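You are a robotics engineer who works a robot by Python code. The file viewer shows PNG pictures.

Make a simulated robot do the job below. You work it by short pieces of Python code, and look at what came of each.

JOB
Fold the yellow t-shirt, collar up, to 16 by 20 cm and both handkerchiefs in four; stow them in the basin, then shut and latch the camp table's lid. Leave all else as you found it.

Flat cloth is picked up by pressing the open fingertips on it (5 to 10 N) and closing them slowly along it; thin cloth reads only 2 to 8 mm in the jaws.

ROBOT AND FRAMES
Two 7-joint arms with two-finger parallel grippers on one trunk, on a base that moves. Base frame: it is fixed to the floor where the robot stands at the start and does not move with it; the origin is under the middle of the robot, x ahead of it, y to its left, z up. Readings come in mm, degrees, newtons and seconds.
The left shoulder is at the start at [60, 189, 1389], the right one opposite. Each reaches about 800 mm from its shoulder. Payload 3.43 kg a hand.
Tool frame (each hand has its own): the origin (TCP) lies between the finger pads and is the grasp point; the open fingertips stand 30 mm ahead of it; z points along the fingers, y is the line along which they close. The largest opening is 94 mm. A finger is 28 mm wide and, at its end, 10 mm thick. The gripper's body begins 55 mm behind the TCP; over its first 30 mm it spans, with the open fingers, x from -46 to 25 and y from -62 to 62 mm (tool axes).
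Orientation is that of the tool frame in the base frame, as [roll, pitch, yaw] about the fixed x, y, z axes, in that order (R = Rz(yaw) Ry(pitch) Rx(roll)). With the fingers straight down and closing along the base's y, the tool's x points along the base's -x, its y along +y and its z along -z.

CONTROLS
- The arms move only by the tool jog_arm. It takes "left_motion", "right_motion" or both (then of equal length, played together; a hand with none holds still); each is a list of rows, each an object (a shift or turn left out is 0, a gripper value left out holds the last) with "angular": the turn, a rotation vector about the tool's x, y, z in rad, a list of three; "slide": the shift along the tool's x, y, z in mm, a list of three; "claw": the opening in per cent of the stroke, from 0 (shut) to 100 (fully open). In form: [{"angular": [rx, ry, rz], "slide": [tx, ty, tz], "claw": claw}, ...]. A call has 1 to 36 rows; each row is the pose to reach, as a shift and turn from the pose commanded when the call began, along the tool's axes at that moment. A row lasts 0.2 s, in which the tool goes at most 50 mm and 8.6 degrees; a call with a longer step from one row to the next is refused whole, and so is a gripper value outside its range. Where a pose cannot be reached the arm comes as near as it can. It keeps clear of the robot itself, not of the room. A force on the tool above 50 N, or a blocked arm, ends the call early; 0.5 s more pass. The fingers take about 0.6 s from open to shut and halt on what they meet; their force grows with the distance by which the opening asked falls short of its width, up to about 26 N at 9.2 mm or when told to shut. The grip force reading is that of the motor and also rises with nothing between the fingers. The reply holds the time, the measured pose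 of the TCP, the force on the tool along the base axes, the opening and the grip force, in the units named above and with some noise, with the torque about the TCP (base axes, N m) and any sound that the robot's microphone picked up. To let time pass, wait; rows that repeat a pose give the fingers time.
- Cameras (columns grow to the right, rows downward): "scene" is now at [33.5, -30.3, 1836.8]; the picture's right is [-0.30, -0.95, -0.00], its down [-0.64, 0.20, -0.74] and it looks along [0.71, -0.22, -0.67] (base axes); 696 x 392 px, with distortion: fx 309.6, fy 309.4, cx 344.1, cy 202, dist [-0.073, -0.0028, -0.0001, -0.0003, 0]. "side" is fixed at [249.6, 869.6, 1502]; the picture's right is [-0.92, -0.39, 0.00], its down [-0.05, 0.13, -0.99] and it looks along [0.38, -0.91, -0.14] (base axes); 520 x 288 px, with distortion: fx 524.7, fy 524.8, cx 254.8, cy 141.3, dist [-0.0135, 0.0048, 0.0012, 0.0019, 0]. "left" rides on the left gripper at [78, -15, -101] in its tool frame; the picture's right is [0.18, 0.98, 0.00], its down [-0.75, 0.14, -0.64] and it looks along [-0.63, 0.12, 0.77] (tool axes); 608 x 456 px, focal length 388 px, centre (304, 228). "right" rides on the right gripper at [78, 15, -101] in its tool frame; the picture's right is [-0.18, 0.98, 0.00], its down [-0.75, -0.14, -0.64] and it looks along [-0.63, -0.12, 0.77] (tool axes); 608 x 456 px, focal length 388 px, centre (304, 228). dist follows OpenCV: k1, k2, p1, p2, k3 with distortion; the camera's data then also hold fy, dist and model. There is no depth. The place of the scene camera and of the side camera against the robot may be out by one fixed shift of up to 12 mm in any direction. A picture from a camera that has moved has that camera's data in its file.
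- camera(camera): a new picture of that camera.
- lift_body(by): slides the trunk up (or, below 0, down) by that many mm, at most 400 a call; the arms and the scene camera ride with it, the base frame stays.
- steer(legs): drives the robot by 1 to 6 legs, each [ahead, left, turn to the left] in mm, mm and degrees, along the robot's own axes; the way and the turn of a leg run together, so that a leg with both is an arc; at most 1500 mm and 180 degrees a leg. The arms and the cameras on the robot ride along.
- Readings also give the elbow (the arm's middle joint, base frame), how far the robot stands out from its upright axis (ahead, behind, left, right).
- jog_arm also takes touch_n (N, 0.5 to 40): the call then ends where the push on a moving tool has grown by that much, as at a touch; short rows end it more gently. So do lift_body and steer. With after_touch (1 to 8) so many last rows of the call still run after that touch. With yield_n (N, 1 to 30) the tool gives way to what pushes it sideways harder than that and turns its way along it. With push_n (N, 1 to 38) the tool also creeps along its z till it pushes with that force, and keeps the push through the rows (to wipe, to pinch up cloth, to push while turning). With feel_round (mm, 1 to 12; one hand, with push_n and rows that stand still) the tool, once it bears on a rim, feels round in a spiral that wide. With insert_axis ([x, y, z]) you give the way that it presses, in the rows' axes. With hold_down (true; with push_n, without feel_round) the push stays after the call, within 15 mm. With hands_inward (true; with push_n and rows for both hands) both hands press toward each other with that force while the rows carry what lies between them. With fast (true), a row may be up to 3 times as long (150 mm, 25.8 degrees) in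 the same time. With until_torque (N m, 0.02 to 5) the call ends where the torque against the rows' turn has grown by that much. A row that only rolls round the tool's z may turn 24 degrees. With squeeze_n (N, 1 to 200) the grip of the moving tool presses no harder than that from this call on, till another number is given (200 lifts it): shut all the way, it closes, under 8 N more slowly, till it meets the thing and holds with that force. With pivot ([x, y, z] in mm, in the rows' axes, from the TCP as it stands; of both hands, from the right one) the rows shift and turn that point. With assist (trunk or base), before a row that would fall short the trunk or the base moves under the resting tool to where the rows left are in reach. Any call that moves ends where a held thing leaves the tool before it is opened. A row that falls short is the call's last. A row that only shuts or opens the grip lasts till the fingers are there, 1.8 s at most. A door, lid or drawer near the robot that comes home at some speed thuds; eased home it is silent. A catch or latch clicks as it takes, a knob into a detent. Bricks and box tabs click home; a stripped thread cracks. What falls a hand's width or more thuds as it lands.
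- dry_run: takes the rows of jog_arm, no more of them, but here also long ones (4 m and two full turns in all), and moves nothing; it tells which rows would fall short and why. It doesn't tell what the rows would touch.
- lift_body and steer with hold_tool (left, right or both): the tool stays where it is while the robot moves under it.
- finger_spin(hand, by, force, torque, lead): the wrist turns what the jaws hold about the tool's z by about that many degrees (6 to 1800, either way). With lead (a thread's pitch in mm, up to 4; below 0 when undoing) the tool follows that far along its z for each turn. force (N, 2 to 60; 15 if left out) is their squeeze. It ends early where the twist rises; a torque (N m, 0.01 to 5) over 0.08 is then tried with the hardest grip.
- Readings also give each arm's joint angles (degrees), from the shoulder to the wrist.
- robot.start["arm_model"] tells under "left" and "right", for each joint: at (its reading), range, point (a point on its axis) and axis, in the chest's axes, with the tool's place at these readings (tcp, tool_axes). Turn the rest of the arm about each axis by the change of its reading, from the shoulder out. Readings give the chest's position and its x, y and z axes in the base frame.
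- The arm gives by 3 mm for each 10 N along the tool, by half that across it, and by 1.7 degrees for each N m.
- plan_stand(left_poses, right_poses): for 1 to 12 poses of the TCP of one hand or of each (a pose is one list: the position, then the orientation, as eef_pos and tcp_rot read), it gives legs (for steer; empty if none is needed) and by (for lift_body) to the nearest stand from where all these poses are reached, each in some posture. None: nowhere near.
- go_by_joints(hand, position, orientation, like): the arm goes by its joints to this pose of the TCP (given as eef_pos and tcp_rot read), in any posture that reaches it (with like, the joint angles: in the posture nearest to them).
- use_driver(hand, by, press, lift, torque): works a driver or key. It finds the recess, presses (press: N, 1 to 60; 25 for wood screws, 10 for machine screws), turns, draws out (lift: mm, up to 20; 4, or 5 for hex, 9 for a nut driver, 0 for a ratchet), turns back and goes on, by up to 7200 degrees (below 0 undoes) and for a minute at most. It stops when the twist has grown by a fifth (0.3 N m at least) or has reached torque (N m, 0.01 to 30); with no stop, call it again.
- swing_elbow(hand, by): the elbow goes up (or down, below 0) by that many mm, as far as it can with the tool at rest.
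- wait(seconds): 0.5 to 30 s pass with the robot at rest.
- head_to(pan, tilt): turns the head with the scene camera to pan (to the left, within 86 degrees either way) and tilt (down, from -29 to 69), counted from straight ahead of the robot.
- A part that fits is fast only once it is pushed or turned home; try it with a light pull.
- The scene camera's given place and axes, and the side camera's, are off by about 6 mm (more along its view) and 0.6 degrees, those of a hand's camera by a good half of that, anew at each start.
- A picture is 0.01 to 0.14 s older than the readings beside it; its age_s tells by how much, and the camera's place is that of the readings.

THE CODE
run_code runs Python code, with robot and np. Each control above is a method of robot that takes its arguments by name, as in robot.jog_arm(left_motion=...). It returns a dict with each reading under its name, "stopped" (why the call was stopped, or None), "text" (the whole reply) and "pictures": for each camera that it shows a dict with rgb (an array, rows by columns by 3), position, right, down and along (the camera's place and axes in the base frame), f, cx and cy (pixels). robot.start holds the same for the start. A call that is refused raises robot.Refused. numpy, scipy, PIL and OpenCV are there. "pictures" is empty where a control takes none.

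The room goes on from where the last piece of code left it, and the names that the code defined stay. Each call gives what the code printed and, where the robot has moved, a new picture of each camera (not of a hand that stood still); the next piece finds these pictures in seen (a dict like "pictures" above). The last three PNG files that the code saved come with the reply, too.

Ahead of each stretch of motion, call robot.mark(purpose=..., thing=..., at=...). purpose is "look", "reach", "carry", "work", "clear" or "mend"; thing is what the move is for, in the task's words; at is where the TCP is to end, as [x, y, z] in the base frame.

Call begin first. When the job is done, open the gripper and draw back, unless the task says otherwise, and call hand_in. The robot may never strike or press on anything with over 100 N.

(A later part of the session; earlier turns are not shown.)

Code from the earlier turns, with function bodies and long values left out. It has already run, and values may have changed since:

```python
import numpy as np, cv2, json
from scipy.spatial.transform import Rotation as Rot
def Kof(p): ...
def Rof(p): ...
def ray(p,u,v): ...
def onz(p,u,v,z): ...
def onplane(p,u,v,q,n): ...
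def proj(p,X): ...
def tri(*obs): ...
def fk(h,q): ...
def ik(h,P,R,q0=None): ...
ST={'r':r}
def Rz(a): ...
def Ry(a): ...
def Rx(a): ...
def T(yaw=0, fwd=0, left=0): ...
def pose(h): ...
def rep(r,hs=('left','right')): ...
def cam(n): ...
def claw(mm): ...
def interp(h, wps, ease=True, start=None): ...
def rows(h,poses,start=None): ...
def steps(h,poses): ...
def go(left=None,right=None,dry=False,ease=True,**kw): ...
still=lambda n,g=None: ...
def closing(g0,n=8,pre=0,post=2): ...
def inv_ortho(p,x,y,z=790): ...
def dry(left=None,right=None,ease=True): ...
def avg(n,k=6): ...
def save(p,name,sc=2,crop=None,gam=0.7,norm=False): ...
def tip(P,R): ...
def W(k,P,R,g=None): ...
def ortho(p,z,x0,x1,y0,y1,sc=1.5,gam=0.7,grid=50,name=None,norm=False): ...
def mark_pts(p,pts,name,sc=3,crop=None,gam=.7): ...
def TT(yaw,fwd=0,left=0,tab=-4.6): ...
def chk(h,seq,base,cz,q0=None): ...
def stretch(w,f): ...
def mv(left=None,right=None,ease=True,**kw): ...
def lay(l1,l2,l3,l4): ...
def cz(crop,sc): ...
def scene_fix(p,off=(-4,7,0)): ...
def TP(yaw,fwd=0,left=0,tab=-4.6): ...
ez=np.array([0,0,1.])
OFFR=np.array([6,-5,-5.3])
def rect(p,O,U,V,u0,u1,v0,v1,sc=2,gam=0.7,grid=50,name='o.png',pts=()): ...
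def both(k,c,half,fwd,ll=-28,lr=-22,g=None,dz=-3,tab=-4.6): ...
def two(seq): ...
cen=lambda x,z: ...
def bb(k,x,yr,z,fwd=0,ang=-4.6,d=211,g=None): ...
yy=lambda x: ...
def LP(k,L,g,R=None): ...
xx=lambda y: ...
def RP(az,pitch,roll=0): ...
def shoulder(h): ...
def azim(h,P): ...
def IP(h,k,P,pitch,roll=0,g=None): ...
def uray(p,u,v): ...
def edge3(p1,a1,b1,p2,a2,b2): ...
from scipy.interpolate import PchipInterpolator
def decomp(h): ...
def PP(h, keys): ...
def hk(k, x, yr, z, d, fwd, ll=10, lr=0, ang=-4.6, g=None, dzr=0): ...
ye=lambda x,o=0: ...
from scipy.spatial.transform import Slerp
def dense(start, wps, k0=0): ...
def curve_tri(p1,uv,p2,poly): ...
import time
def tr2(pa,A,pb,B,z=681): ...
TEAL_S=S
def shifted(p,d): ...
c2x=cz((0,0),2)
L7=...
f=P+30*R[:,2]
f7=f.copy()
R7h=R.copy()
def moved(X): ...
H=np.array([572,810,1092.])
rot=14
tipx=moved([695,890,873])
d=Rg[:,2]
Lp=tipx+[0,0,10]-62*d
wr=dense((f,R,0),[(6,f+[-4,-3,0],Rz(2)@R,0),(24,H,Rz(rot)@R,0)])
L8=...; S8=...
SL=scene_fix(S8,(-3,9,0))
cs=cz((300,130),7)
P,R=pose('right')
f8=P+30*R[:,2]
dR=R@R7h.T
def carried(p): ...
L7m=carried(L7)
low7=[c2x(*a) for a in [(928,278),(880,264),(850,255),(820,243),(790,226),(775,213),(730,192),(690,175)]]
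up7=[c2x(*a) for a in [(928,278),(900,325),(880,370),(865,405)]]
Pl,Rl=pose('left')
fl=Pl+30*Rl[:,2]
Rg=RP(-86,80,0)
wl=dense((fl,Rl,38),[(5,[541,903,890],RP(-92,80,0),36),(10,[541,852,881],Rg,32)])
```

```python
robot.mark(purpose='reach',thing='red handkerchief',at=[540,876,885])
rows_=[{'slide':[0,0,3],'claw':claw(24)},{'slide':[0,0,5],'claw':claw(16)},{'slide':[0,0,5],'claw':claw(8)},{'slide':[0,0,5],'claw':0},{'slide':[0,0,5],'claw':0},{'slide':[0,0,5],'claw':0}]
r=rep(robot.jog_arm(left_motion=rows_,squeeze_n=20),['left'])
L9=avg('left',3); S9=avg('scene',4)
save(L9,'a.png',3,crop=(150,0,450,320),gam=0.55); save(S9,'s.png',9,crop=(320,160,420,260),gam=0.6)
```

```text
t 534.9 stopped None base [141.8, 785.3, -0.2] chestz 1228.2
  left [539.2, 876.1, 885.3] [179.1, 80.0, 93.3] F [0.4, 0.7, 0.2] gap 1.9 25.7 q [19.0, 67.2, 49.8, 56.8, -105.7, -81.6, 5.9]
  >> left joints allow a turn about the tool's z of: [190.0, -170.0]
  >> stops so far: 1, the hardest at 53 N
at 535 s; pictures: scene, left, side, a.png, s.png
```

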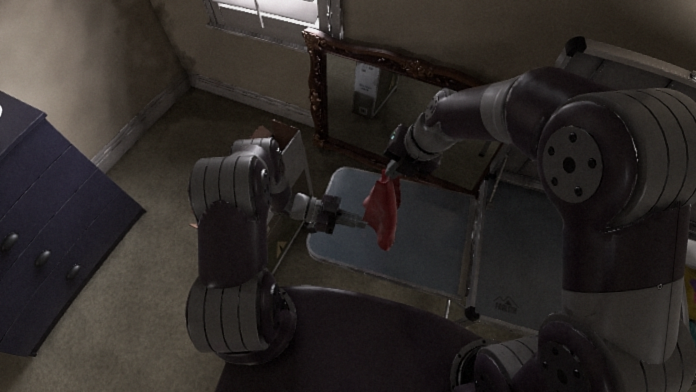

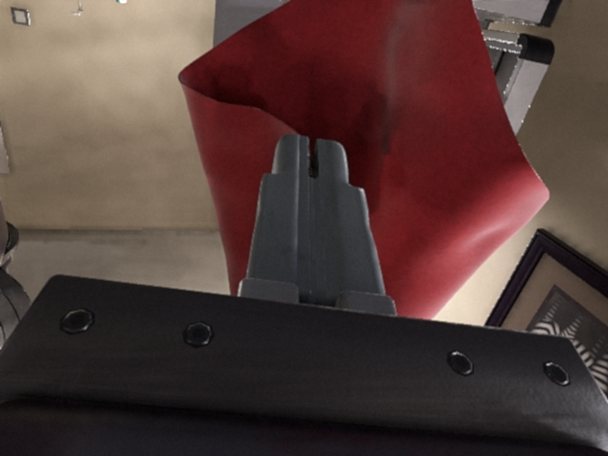

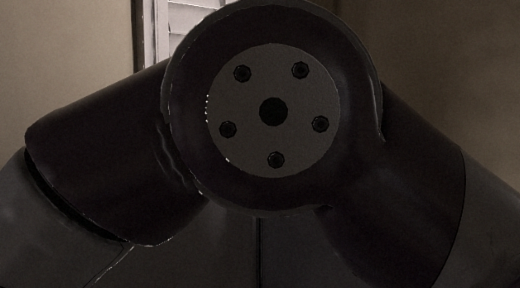

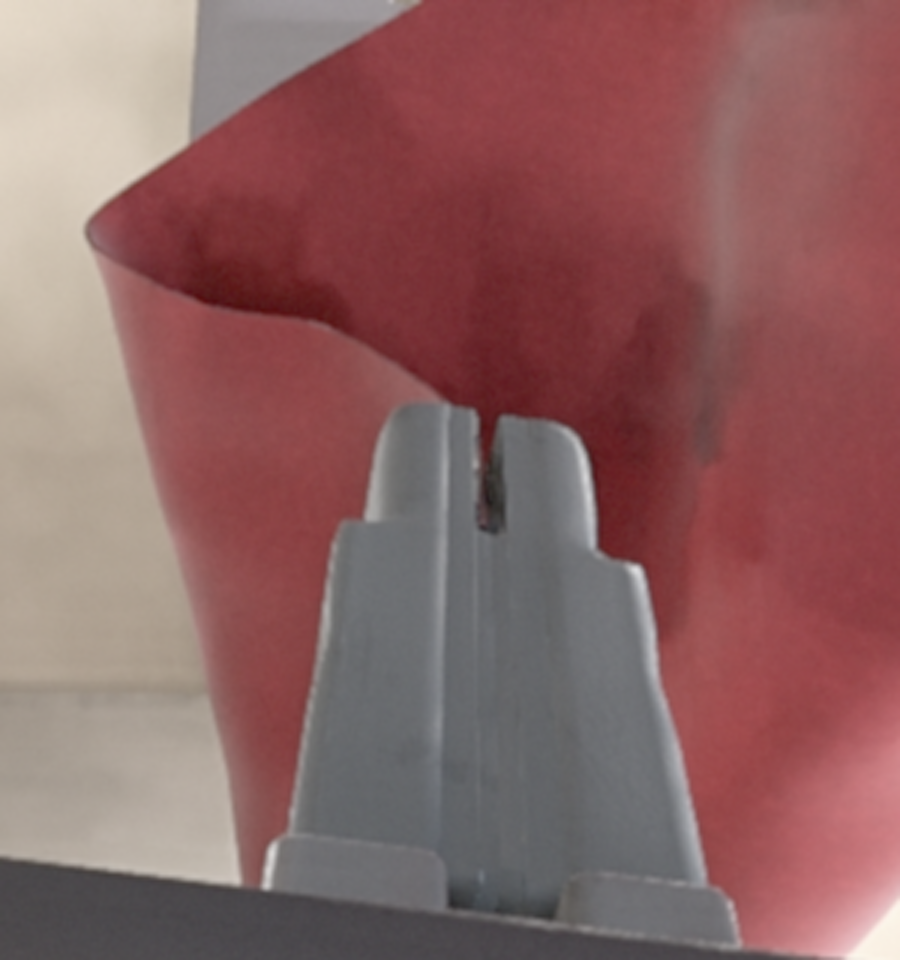

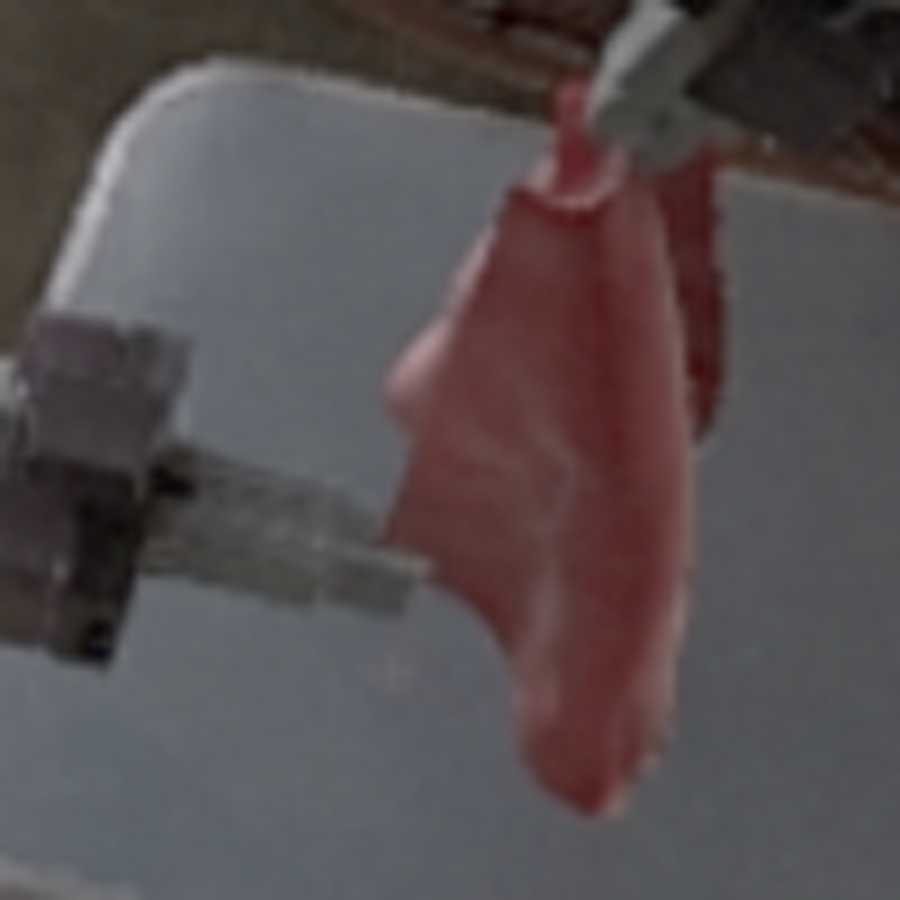

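```python
P,R=pose('right'); f=P+30*R[:,2]; Pl,Rl=pose('left'); fl=Pl+30*Rl[:,2]
print(fl-(f-OFFR))
wr=dense((f,R,0),[(10,[552,742,1092],TP(142,8,16,-3),0),(20,[515,650,1088],TP(108,8,16,-3),0),(28,[492,592,1080],TP(90,4,14,-3),0)])
wl=[]
a0=np.degrees(np.arctan2((fl-(f-OFFR))[1],-(fl-(f-OFFR))[2]))
Sl=Slerp([0,10,20,28],Rot.from_matrix([Rl,TP(-90,36,-48,-3),TP(-90,30,-16,-3),TP(-90,6,-4,-3)]))
A=PchipInterpolator([-1,0,10,20,28,29],[a0,a0,40,78,98,98]); DX=PchipInterpolator([-1,0,10,28,29],[-25,-25,-12,11,11])
for k in range(1,29):
    fr=wr[k-1][1]+30*wr[k-1][2][:,2]-OFFR; a=np.radians(A(k))
    wl.append(W(k,fr+[DX(k),218*np.sin(a),-218*np.cos(a)],Sl(k).as_matrix(),0))
print(dry(wl,wr,False))
print(chk('left',[(w[1],w[2]) for w in wl[::2]+[wl[-1]]],(141.8,785.3),1228))
print(chk('right',[(w[1],w[2]) for w in wr[::3]+[wr[-1]]],(141.8,785.3),1228))
print([np.round(w[1]) for w in wl[::4]])
```

```text
[ -24.9   31.  -217.4]
left hand would fall short: row 24, 25, 26, 27, 28 (row 24: joint 4 at its end (1 is at the shoulder); short by 12.0 mm and 3.0 degrees; another posture of the arm reaches the last pose; with assist the robot looks for a place from which the rows are in reach)
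False
[(0, 0, -79, -104, 2), (0, 0, -73, -102, -7), (0, 0, -67, -99, -16), (0, 0, -63, -95, -25), (0, 0, -59, -90, -36), (0, 0, -54, -84, -41), (0, 0, -48, -79, -41), (0, 0, -41, -72, -39), (0, 0, -32, -66, -36), (0, 0, -22, -58, -32), (0, 0, -11, -59, -22), (0, 0, -5, -93, 18), (2, 1, -15, -164, 93), (8, 5, -25, -164, 95), (9, 6, -29, -164, 96)]
[(0, 0, 31, 25, -167), (0, 0, 31, 25, -159), (0, 0, 31, 25, -153), (0, 0, 31, 26, -147), (0, 0, 31, 28, -143), (0, 0, 31, 30, -139), (0, 0, 31, 31, -136), (0, 0, 33, 30, -132), (0, 0, 34, 28, -128), (0, 0, 36, 25, -121), (0, 0, 36, 25, -121)]
[array([538., 877., 889.]), array([534., 892., 904.]), array([526., 908., 937.]), array([516., 910., 980.]), array([ 506.,  897., 1035.]), array([ 498.,  870., 1085.]), array([ 493.,  832., 1130.])]
at 535 s; pictures: scene, side
```

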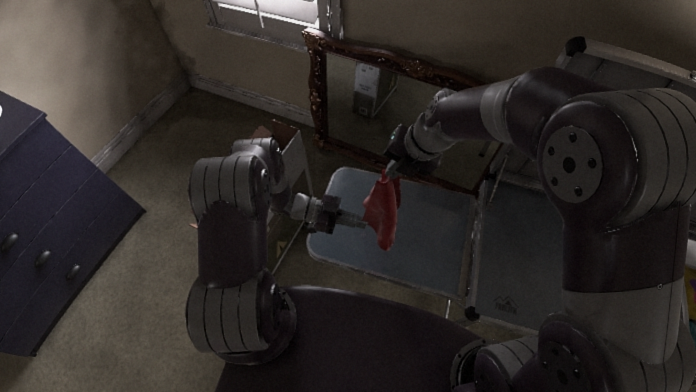

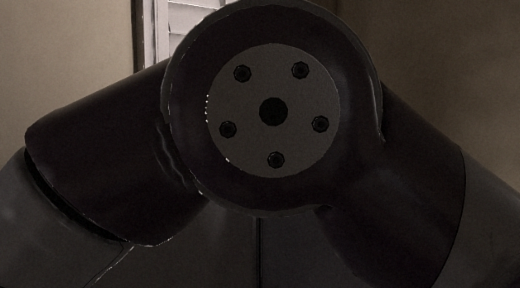

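```python
pos=[w[1]+30*w[2][:,2] for w in wl]
K_=[-1,0,6,12,17,22,28,29]
DA=PchipInterpolator(K_,[-65,-65,-48,-16,0,0,0,0]); PI=PchipInterpolator(K_,[80,80,70,58,47,30,8,8]); RO=PchipInterpolator(K_,[0,0,20,56,70,70,64,64])
print(decomp('left'))
wl2=[W(k,pos[k-1],RP(azim('left',pos[k-1])+DA(k),PI(k),RO(k)),0) for k in range(1,29)]
ok=dry(wl2,wr,False); print(ok)
print(chk('left',[(w[1],w[2]) for w in wl2[::2]+[wl2[-1]]],(141.8,785.3),1228))
if ok:
    robot.mark(purpose='work',thing='red handkerchief',at=list(wl2[-1][1]))
    go(wl2,wr,ease=False); time.sleep(0.8)
    L9=avg('left',3); R9=avg('right',3); S9=avg('scene',4)
    save(S9,'s.png',5,crop=(330,110,560,300),gam=0.55)
```

```text
(array([541.4, 846.6, 880.1]), np.float64(-65.76479360938508), np.float64(80.00124635396358), np.float64(0.15868735092433628))
True
[(0, 0, -81, -103, 5), (0, 0, -77, -98, -5), (0, 0, -72, -89, -18), (0, 0, -69, -78, -32), (0, 0, -69, -61, -49), (0, 0, -70, -40, -61), (0, 0, -67, -22, -66), (0, 0, -60, -6, -68), (0, 0, -48, 2, -70), (0, 0, -32, 2, -70), (0, 0, -14, 3, -72), (0, 0, 5, -5, -64), (0, 0, 23, -1, -66), (0, 0, 35, 0, -64), (0, 0, 37, 0, -63)]
t 541.6 stopped None base [141.8, 785.3, -0.2] chestz 1234.9
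  left [493.8, 813.4, 1145.3] [173.1, 3.4, 87.5] F [0.3, 0.8, 0.0] gap 1.9 26.3 q [-28.0, -3.1, 27.8, 112.4, 0.0, 35.2, -64.2]
  right [489.0, 584.6, 1107.7] [-175.7, 14.1, -91.8] F [0.2, -0.3, 0.0] gap 2.2 26.2 q [11.5, -6.6, 37.1, 115.6, 26.3, 34.7, -121.1]
  >> left joints allow a turn about the tool's z of: [100.0, -230.0]
  >> right joints allow a turn about the tool's z of: [290.0, -50.0]
  >> stops so far: 1, the hardest at 53 N
at 542 s; pictures: scene, right, left, side, s.png
```

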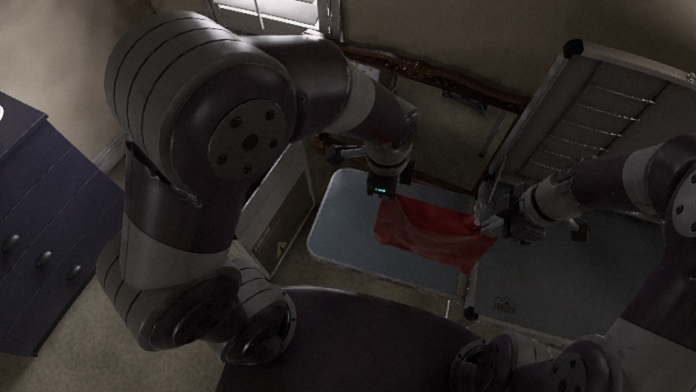

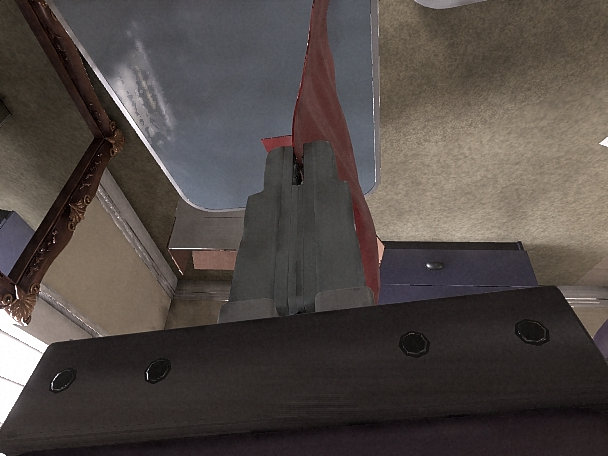

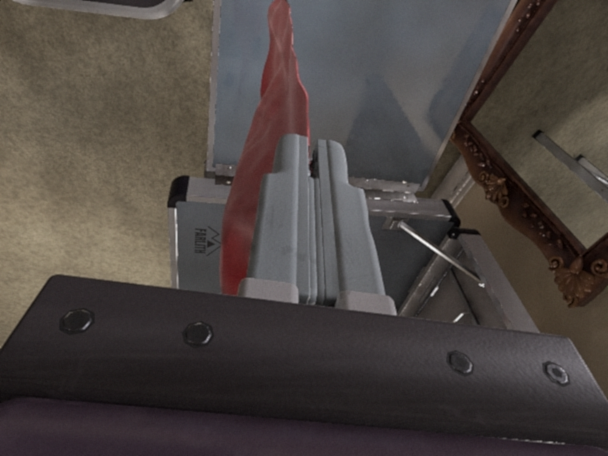

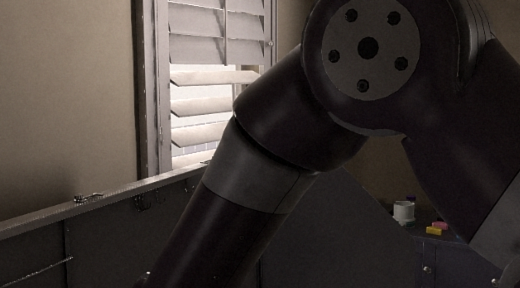

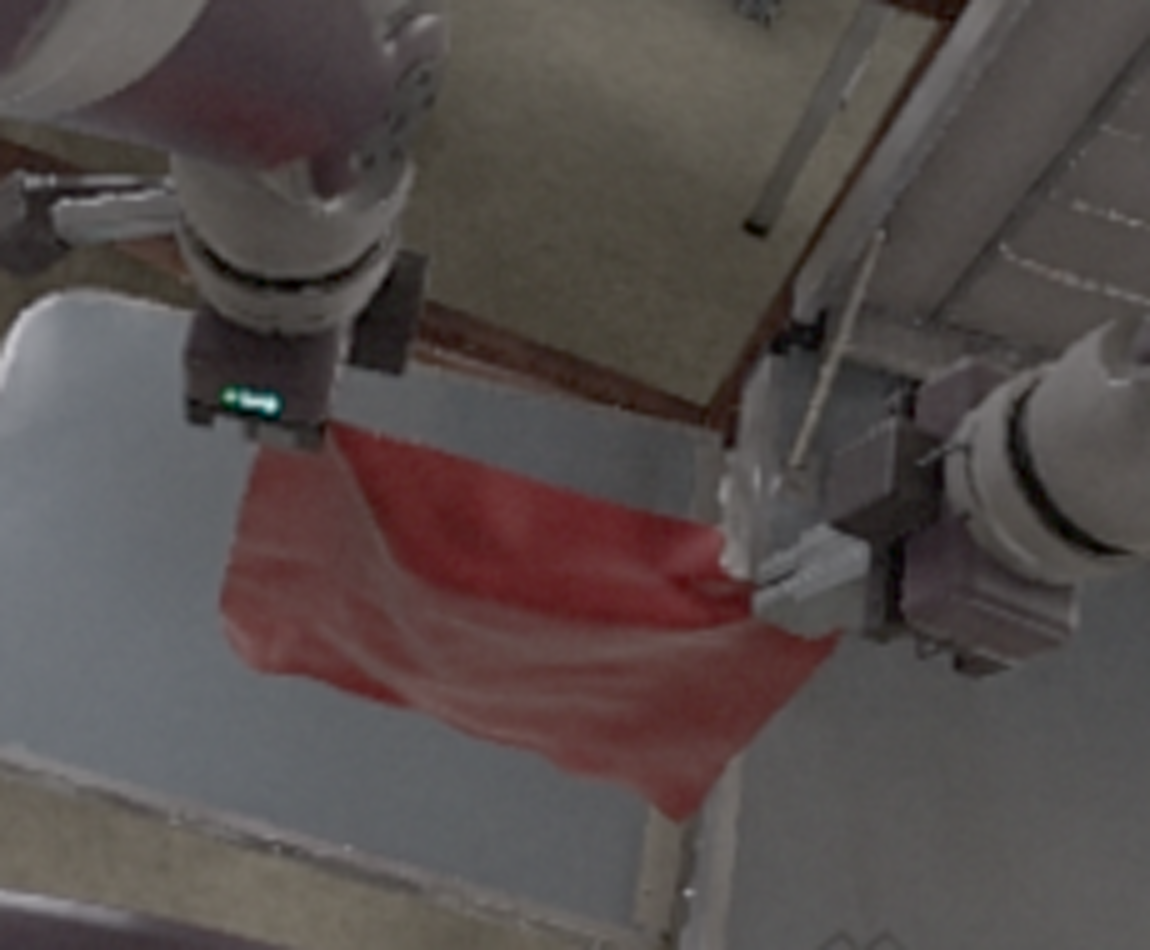

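```python
SL=scene_fix(S9,(3,9,0))
P,R=pose('right'); fr=P+30*R[:,2]-OFFR; Pl,Rl=pose('left'); fl=Pl+30*Rl[:,2]; print(fr,fl,np.linalg.norm(fl-fr))
e=(fr-fl); e[2]=0; e/=np.linalg.norm(e)
rect(SL,np.array([fl[0],fl[1],fl[2]]),e,-ez,-80,330,-80,330,sc=2.4,pts=[fl,fr],name='o.png',gam=0.55)
save(R9,'b.png',3,crop=(220,0,420,320)); save(L9,'a.png',3,crop=(190,0,390,320))
cs=cz((330,110),5)
print('RB',tri((SL,*cs(682,822)),(shifted(L9,0),223,292)))
print('LB',tri((SL,*cs(255,670)),(L9,278,0)))
```

```text
[ 485.5  596.8 1084. ] [ 497.3  811.5 1115.6] 217.29875674885932
RB (array([444.8, 586.7, 991.4]), [21.9, 21.9])
LB (array([507.7, 798. , 838.9]), [5.7, 5.7])
at 542 s; pictures: o.png, b.png, a.png
```

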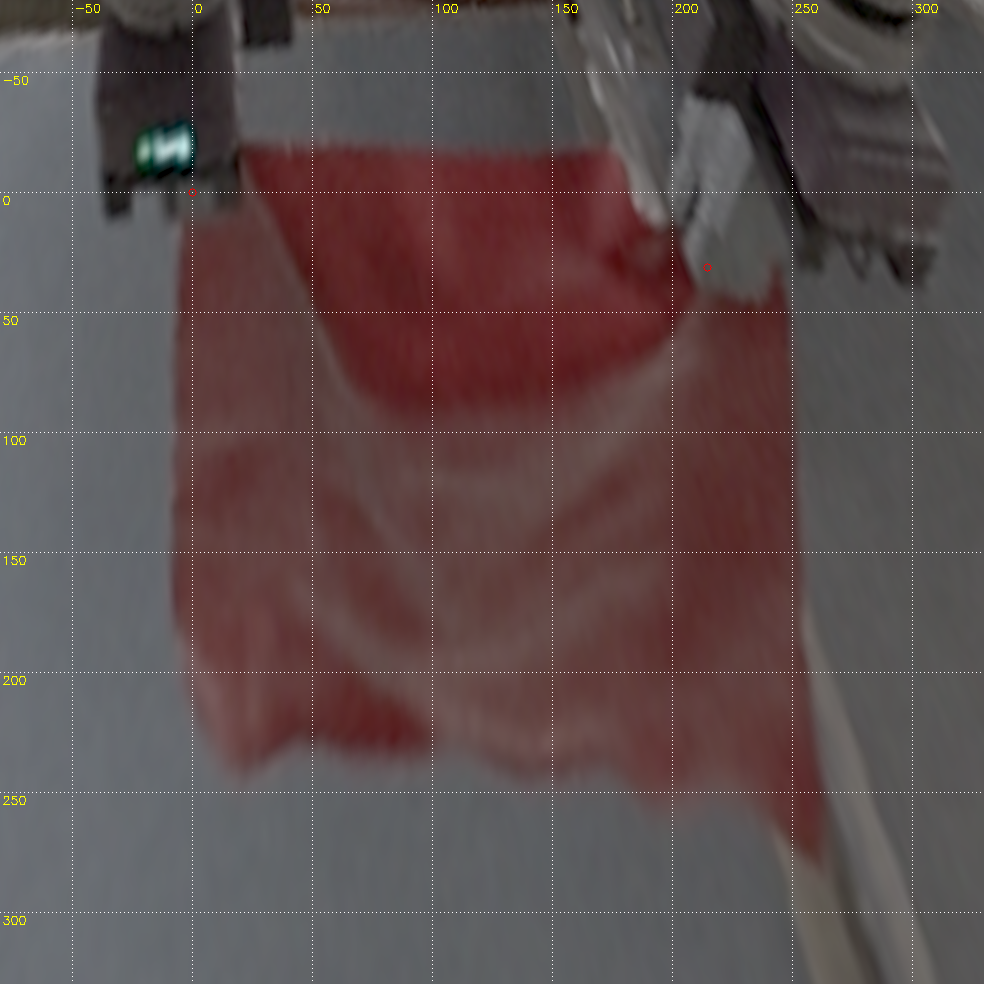

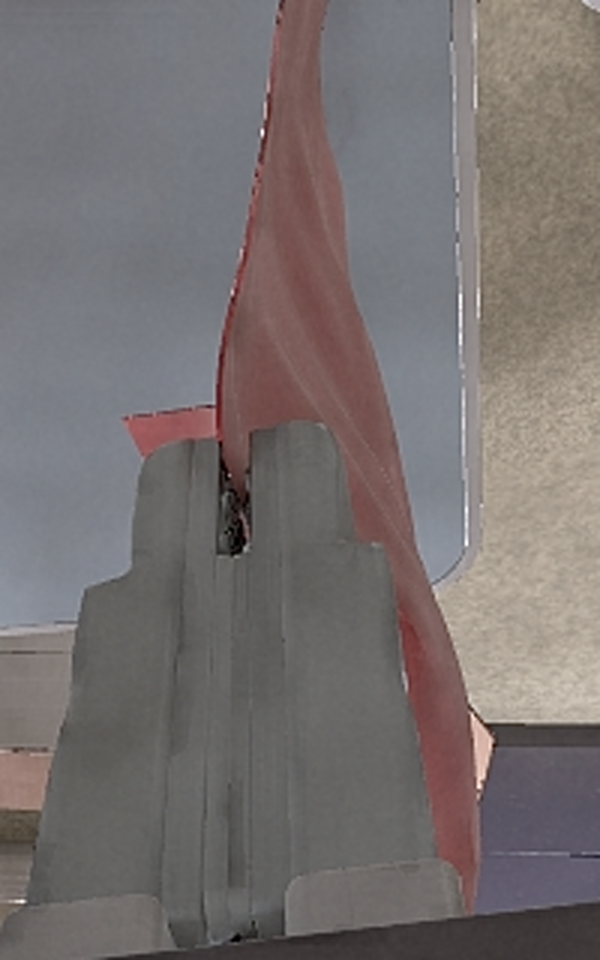

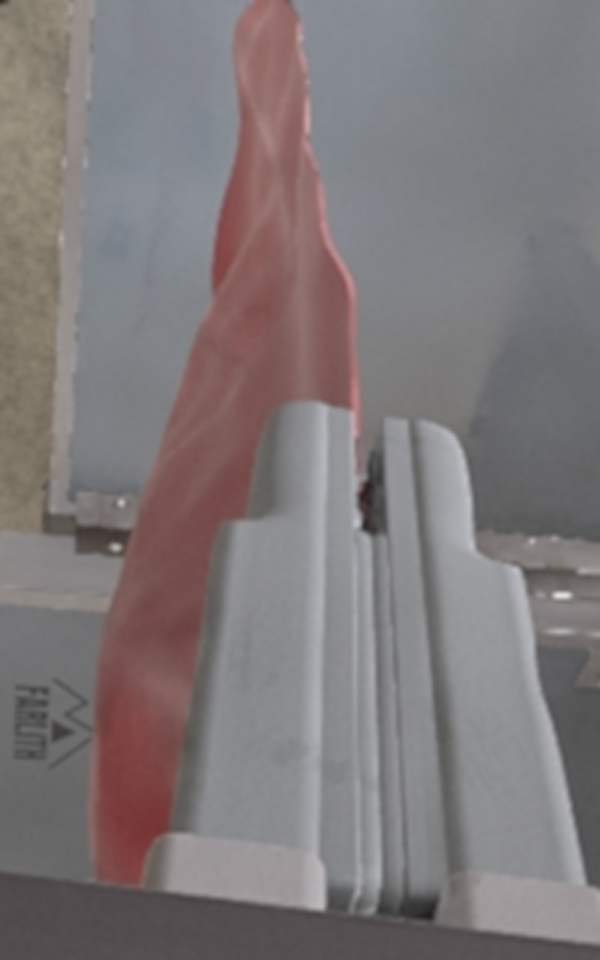

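```python
robot.mark(purpose='carry',thing='red handkerchief',at=[487,-144,1108])
r=rep(robot.steer(legs=[[0,-729,0.2]]))
time.sleep(1.0)
SA=avg('scene',6); RA=avg('right',3); LA=avg('left',3)
A=scene_fix(TEAL_S,(3,8,-5)); B=scene_fix(SA,(3,8,-5))
ortho(A,799,330,850,-480,100,sc=1.8,name='o.png'); ortho(B,799,330,850,-480,100,sc=1.8,name='o2.png')
ortho(RA,799,330,850,-480,100,sc=1.8,name='o3.png')
```

```text
t 546.0 stopped None base [148.2, 54.4, 0.8] chestz 1234.8
  left [496.1, 93.7, 1145.4] [173.1, 3.4, 88.1] F [0.2, 0.6, 0.1] gap 1.9 25.9 q [-28.0, -3.1, 27.8, 112.4, 0.0, 35.2, -64.2]
  right [493.8, -135.4, 1108.1] [-175.7, 14.1, -91.2] F [0.3, 0.1, -0.1] gap 2.2 25.7 q [11.5, -6.6, 37.1, 115.6, 26.3, 34.7, -121.1]
  >> stops so far: 1, the hardest at 53 N
at 548 s; pictures: scene, right, left, side, o.png, o2.png, o3.png
```

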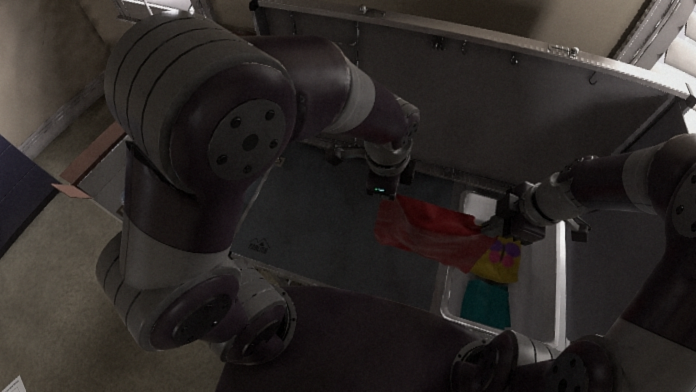

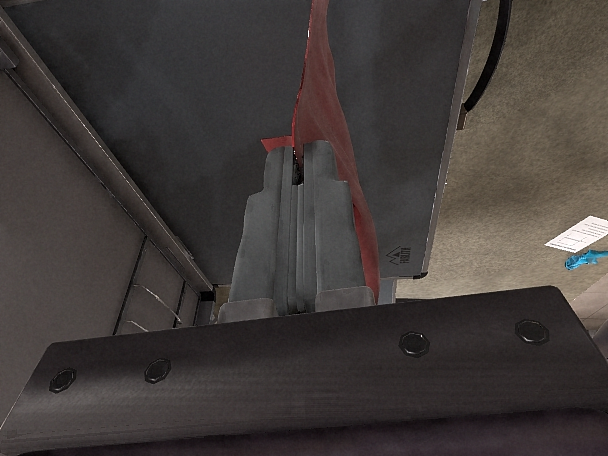

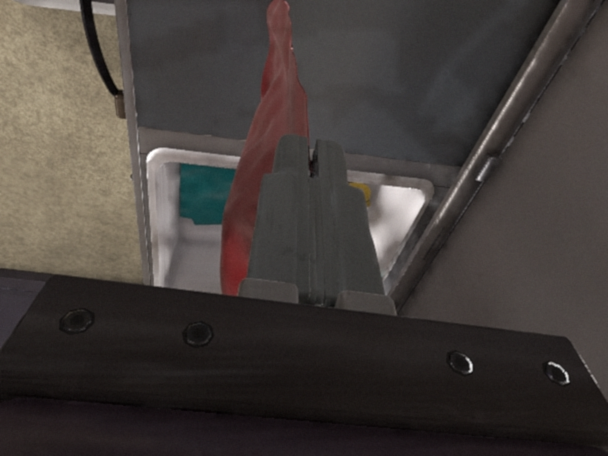

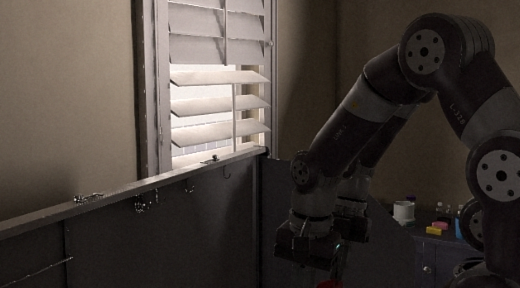

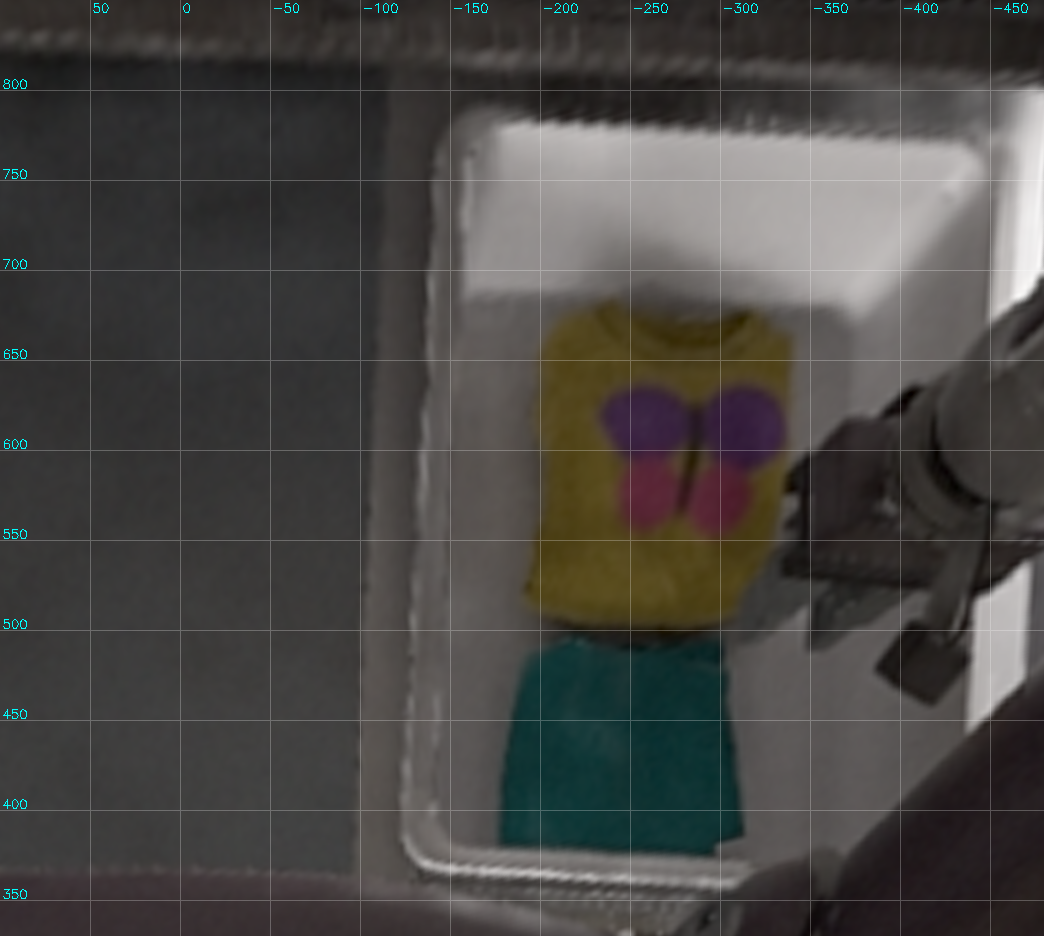

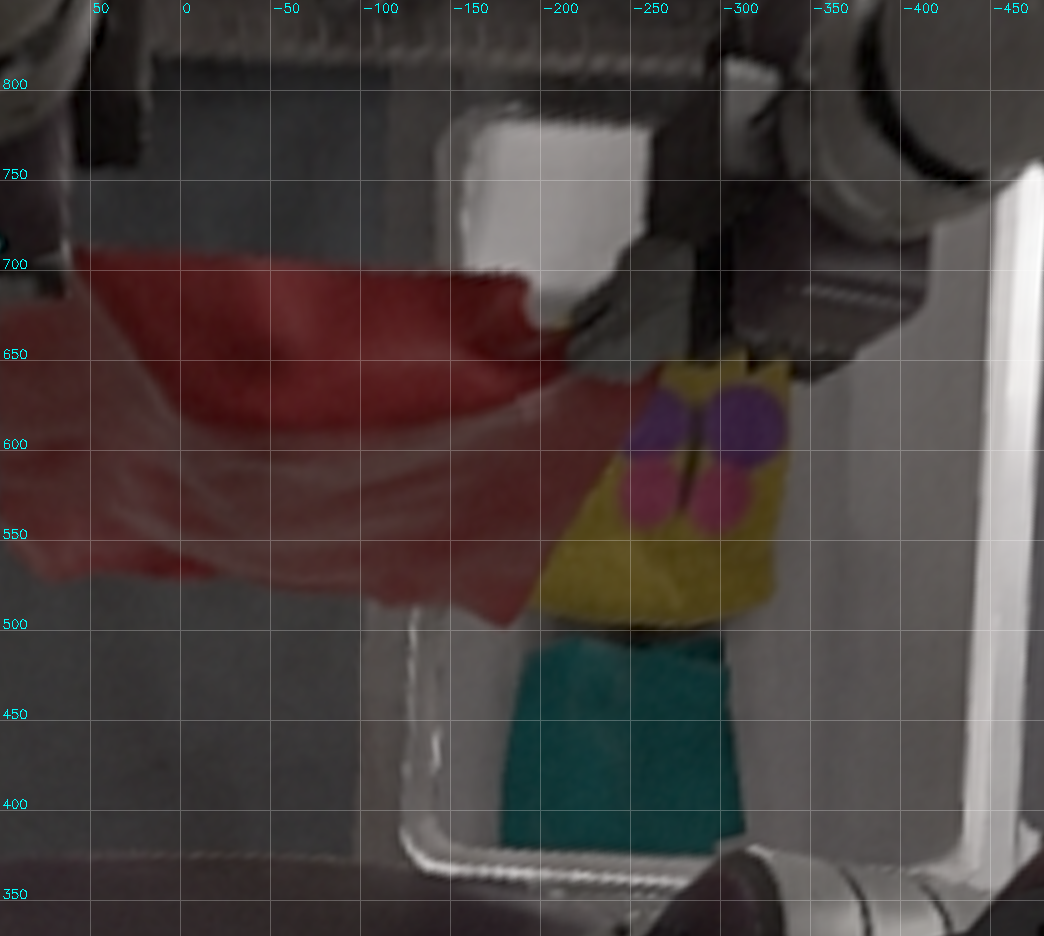

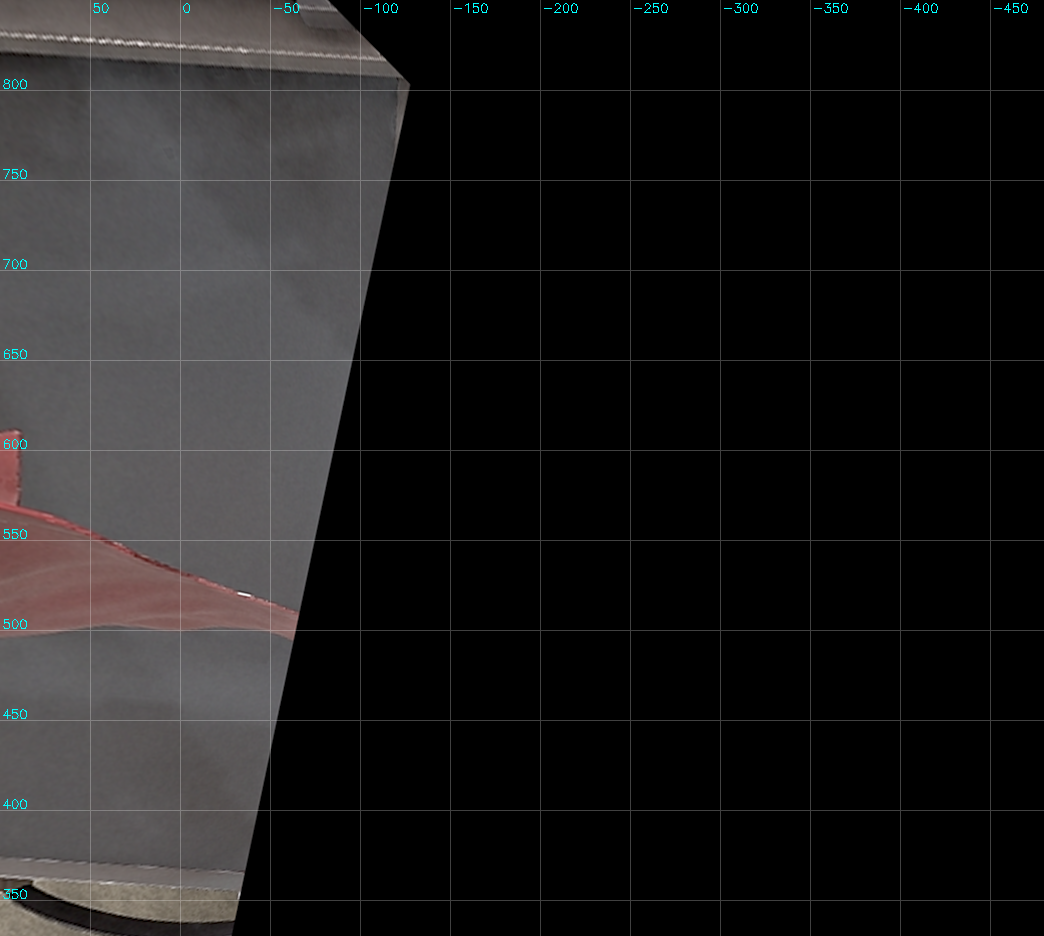

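```python
def hr(k,xl,zl,xr,zr,fwd,ll,lr,g=0,d=225,o=14,ang=-4.6):
    # left fingertip at xl along the table, zl above it; the right one, which holds 40 mm farther down the cloth, at xr, zr
    e=Rz(ang)@np.array([0,1.,0])
    pr=np.array([xr,ye(xr,o),787.2+zr]); pl=np.array([xl,ye(xl,o),787.2+zl])-OFFR+d*e
    return (k,pl,TP(-90,fwd,ll,ang),g),(k,pr,TP(90,fwd,lr,ang),g)
def both_dense(seq):
    out=[]
    for i,h in enumerate(('left','right')):
        P,R=pose(h); g0=0 if seq[0][i][3]==0 else ST['r'][h+'_finger_gap']
        out.append(dense((P+30*R[:,2],R,g0),[s[i] for s in seq]))
    return out
fwdseq=[hr(8,428,268,428,232,2,-3,13),hr(12,485,243,483,206,2,-3,13),hr(16,550,214,544,177,3,-3,13),hr(24,642,128,631,92,5,-3,11)]
wl,wr=both_dense(fwdseq)
print(dry(wl,wr,False))
rev=[hr(28,590,114,598,77,14,-6,6),hr(32,540,86,560,54,26,-9,1),hr(36,500,48,532,36,38,-9,3),hr(40,480,19,519,29,42,-8,5)]
al,ar=both_dense(fwdseq+rev)
def chk2(h,w):
    r=ST['r']; b=r['robot x, y, heading']; Rb=Rz(-b[2]); c=np.array([b[0],b[1],0])
    return chk(h,[(Rb@(x[1]-c),Rb@x[2]) for x in w],(0,0),r['chest position'][2])
print(chk2('left',al)[::2]); print(chk2('right',ar)[::2])
```

```text
True
[(0, 0, 36, 1, -65), (0, 0, 34, 1, -66), (0, 0, 31, 2, -66), (0, 0, 28, 3, -67), (0, 0, 26, 4, -68), (0, 0, 26, 4, -71), (0, 0, 27, 4, -73), (0, 0, 28, 4, -75), (0, 0, 28, 4, -76), (0, 0, 29, 4, -77), (0, 0, 29, 4, -78), (0, 0, 29, 3, -78), (0, 0, 23, 4, -79), (0, 0, 10, 10, -85), (0, 0, -7, -13, -61), (0, 0, -22, -2, -71), (0, 0, -38, 3, -74), (0, 0, -52, 7, -74), (0, 0, -61, 11, -73), (0, 0, -65, 15, -72)]
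[(0, 0, 34, 26, -121), (0, 0, 32, 28, -123), (0, 0, 28, 31, -127), (0, 0, 24, 34, -132), (0, 0, 22, 37, -134), (0, 0, 22, 37, -133), (0, 0, 23, 36, -131), (0, 0, 23, 35, -130), (0, 0, 23, 35, -128), (0, 0, 23, 34, -127), (0, 0, 23, 32, -125), (0, 0, 23, 32, -124), (0, 0, 18, 35, -127), (0, 0, 11, 46, -138), (0, 0, 6, 55, -145), (13, 4, 1, 84, -172), (0, 0, -25, 0, -87), (0, 0, -40, -2, -87), (0, 0, -50, -4, -87), (0, 0, -55, -6, -87)]
at 548 s; pictures: scene, side
```

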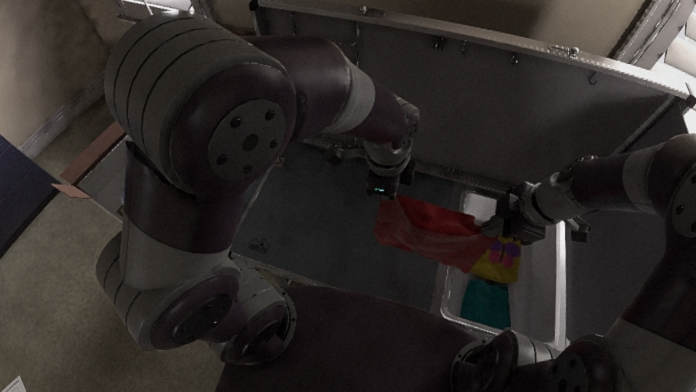

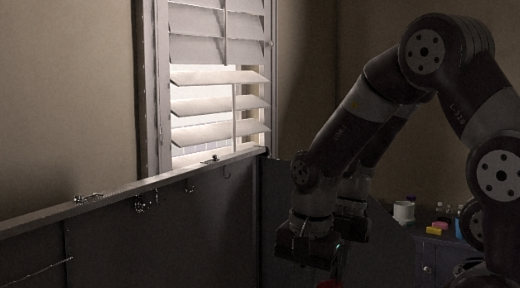

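```python
fwdseq=[hr(8,428,268,428,232,2,-3,13),hr(12,485,243,483,206,2,-3,13),hr(16,550,214,544,177,3,-3,13),hr(24,642,128,631,92,4,-3,9)]
wl,wr=both_dense(fwdseq)
if dry(wl,wr,False):
    robot.mark(purpose='work',thing='red handkerchief',at=list(wr[-1][1]))
    go(wl,wr,ease=False)
    SA=avg('scene',6); RA=avg('right',3); LA=avg('left',3); B=scene_fix(SA,(3,8,-5))
    ortho(B,789,380,760,-260,180,sc=2.4,name='o.png',gam=0.55)
    ortho(shifted(LA,OFFR),789,380,760,-260,180,sc=2.4,name='o2.png')
    ortho(RA,789,380,760,-260,180,sc=2.4,name='o3.png')
```

```text
t 553.0 stopped None base [148.2, 54.5, 0.8] chestz 1235.2
  left [652.4, 81.1, 950.1] [176.0, 3.1, 85.3] F [0.0, 0.5, 0.0] gap 1.9 26.2 q [-19.8, 44.3, 30.4, 70.4, 3.9, 30.2, -78.7]
  right [628.5, -153.8, 908.3] [-176.1, 9.1, -94.2] F [0.1, -0.4, 0.2] gap 2.2 26.1 q [7.8, 45.2, 30.7, 83.3, 28.8, 19.4, -119.8]
  >> left joints allow a turn about the tool's z of: [90.0, -250.0]
  >> right joints allow a turn about the tool's z of: [300.0, -60.0]
  >> stops so far: 1, the hardest at 53 N
at 553 s; pictures: scene, right, left, side, o.png, o2.png, o3.png
```

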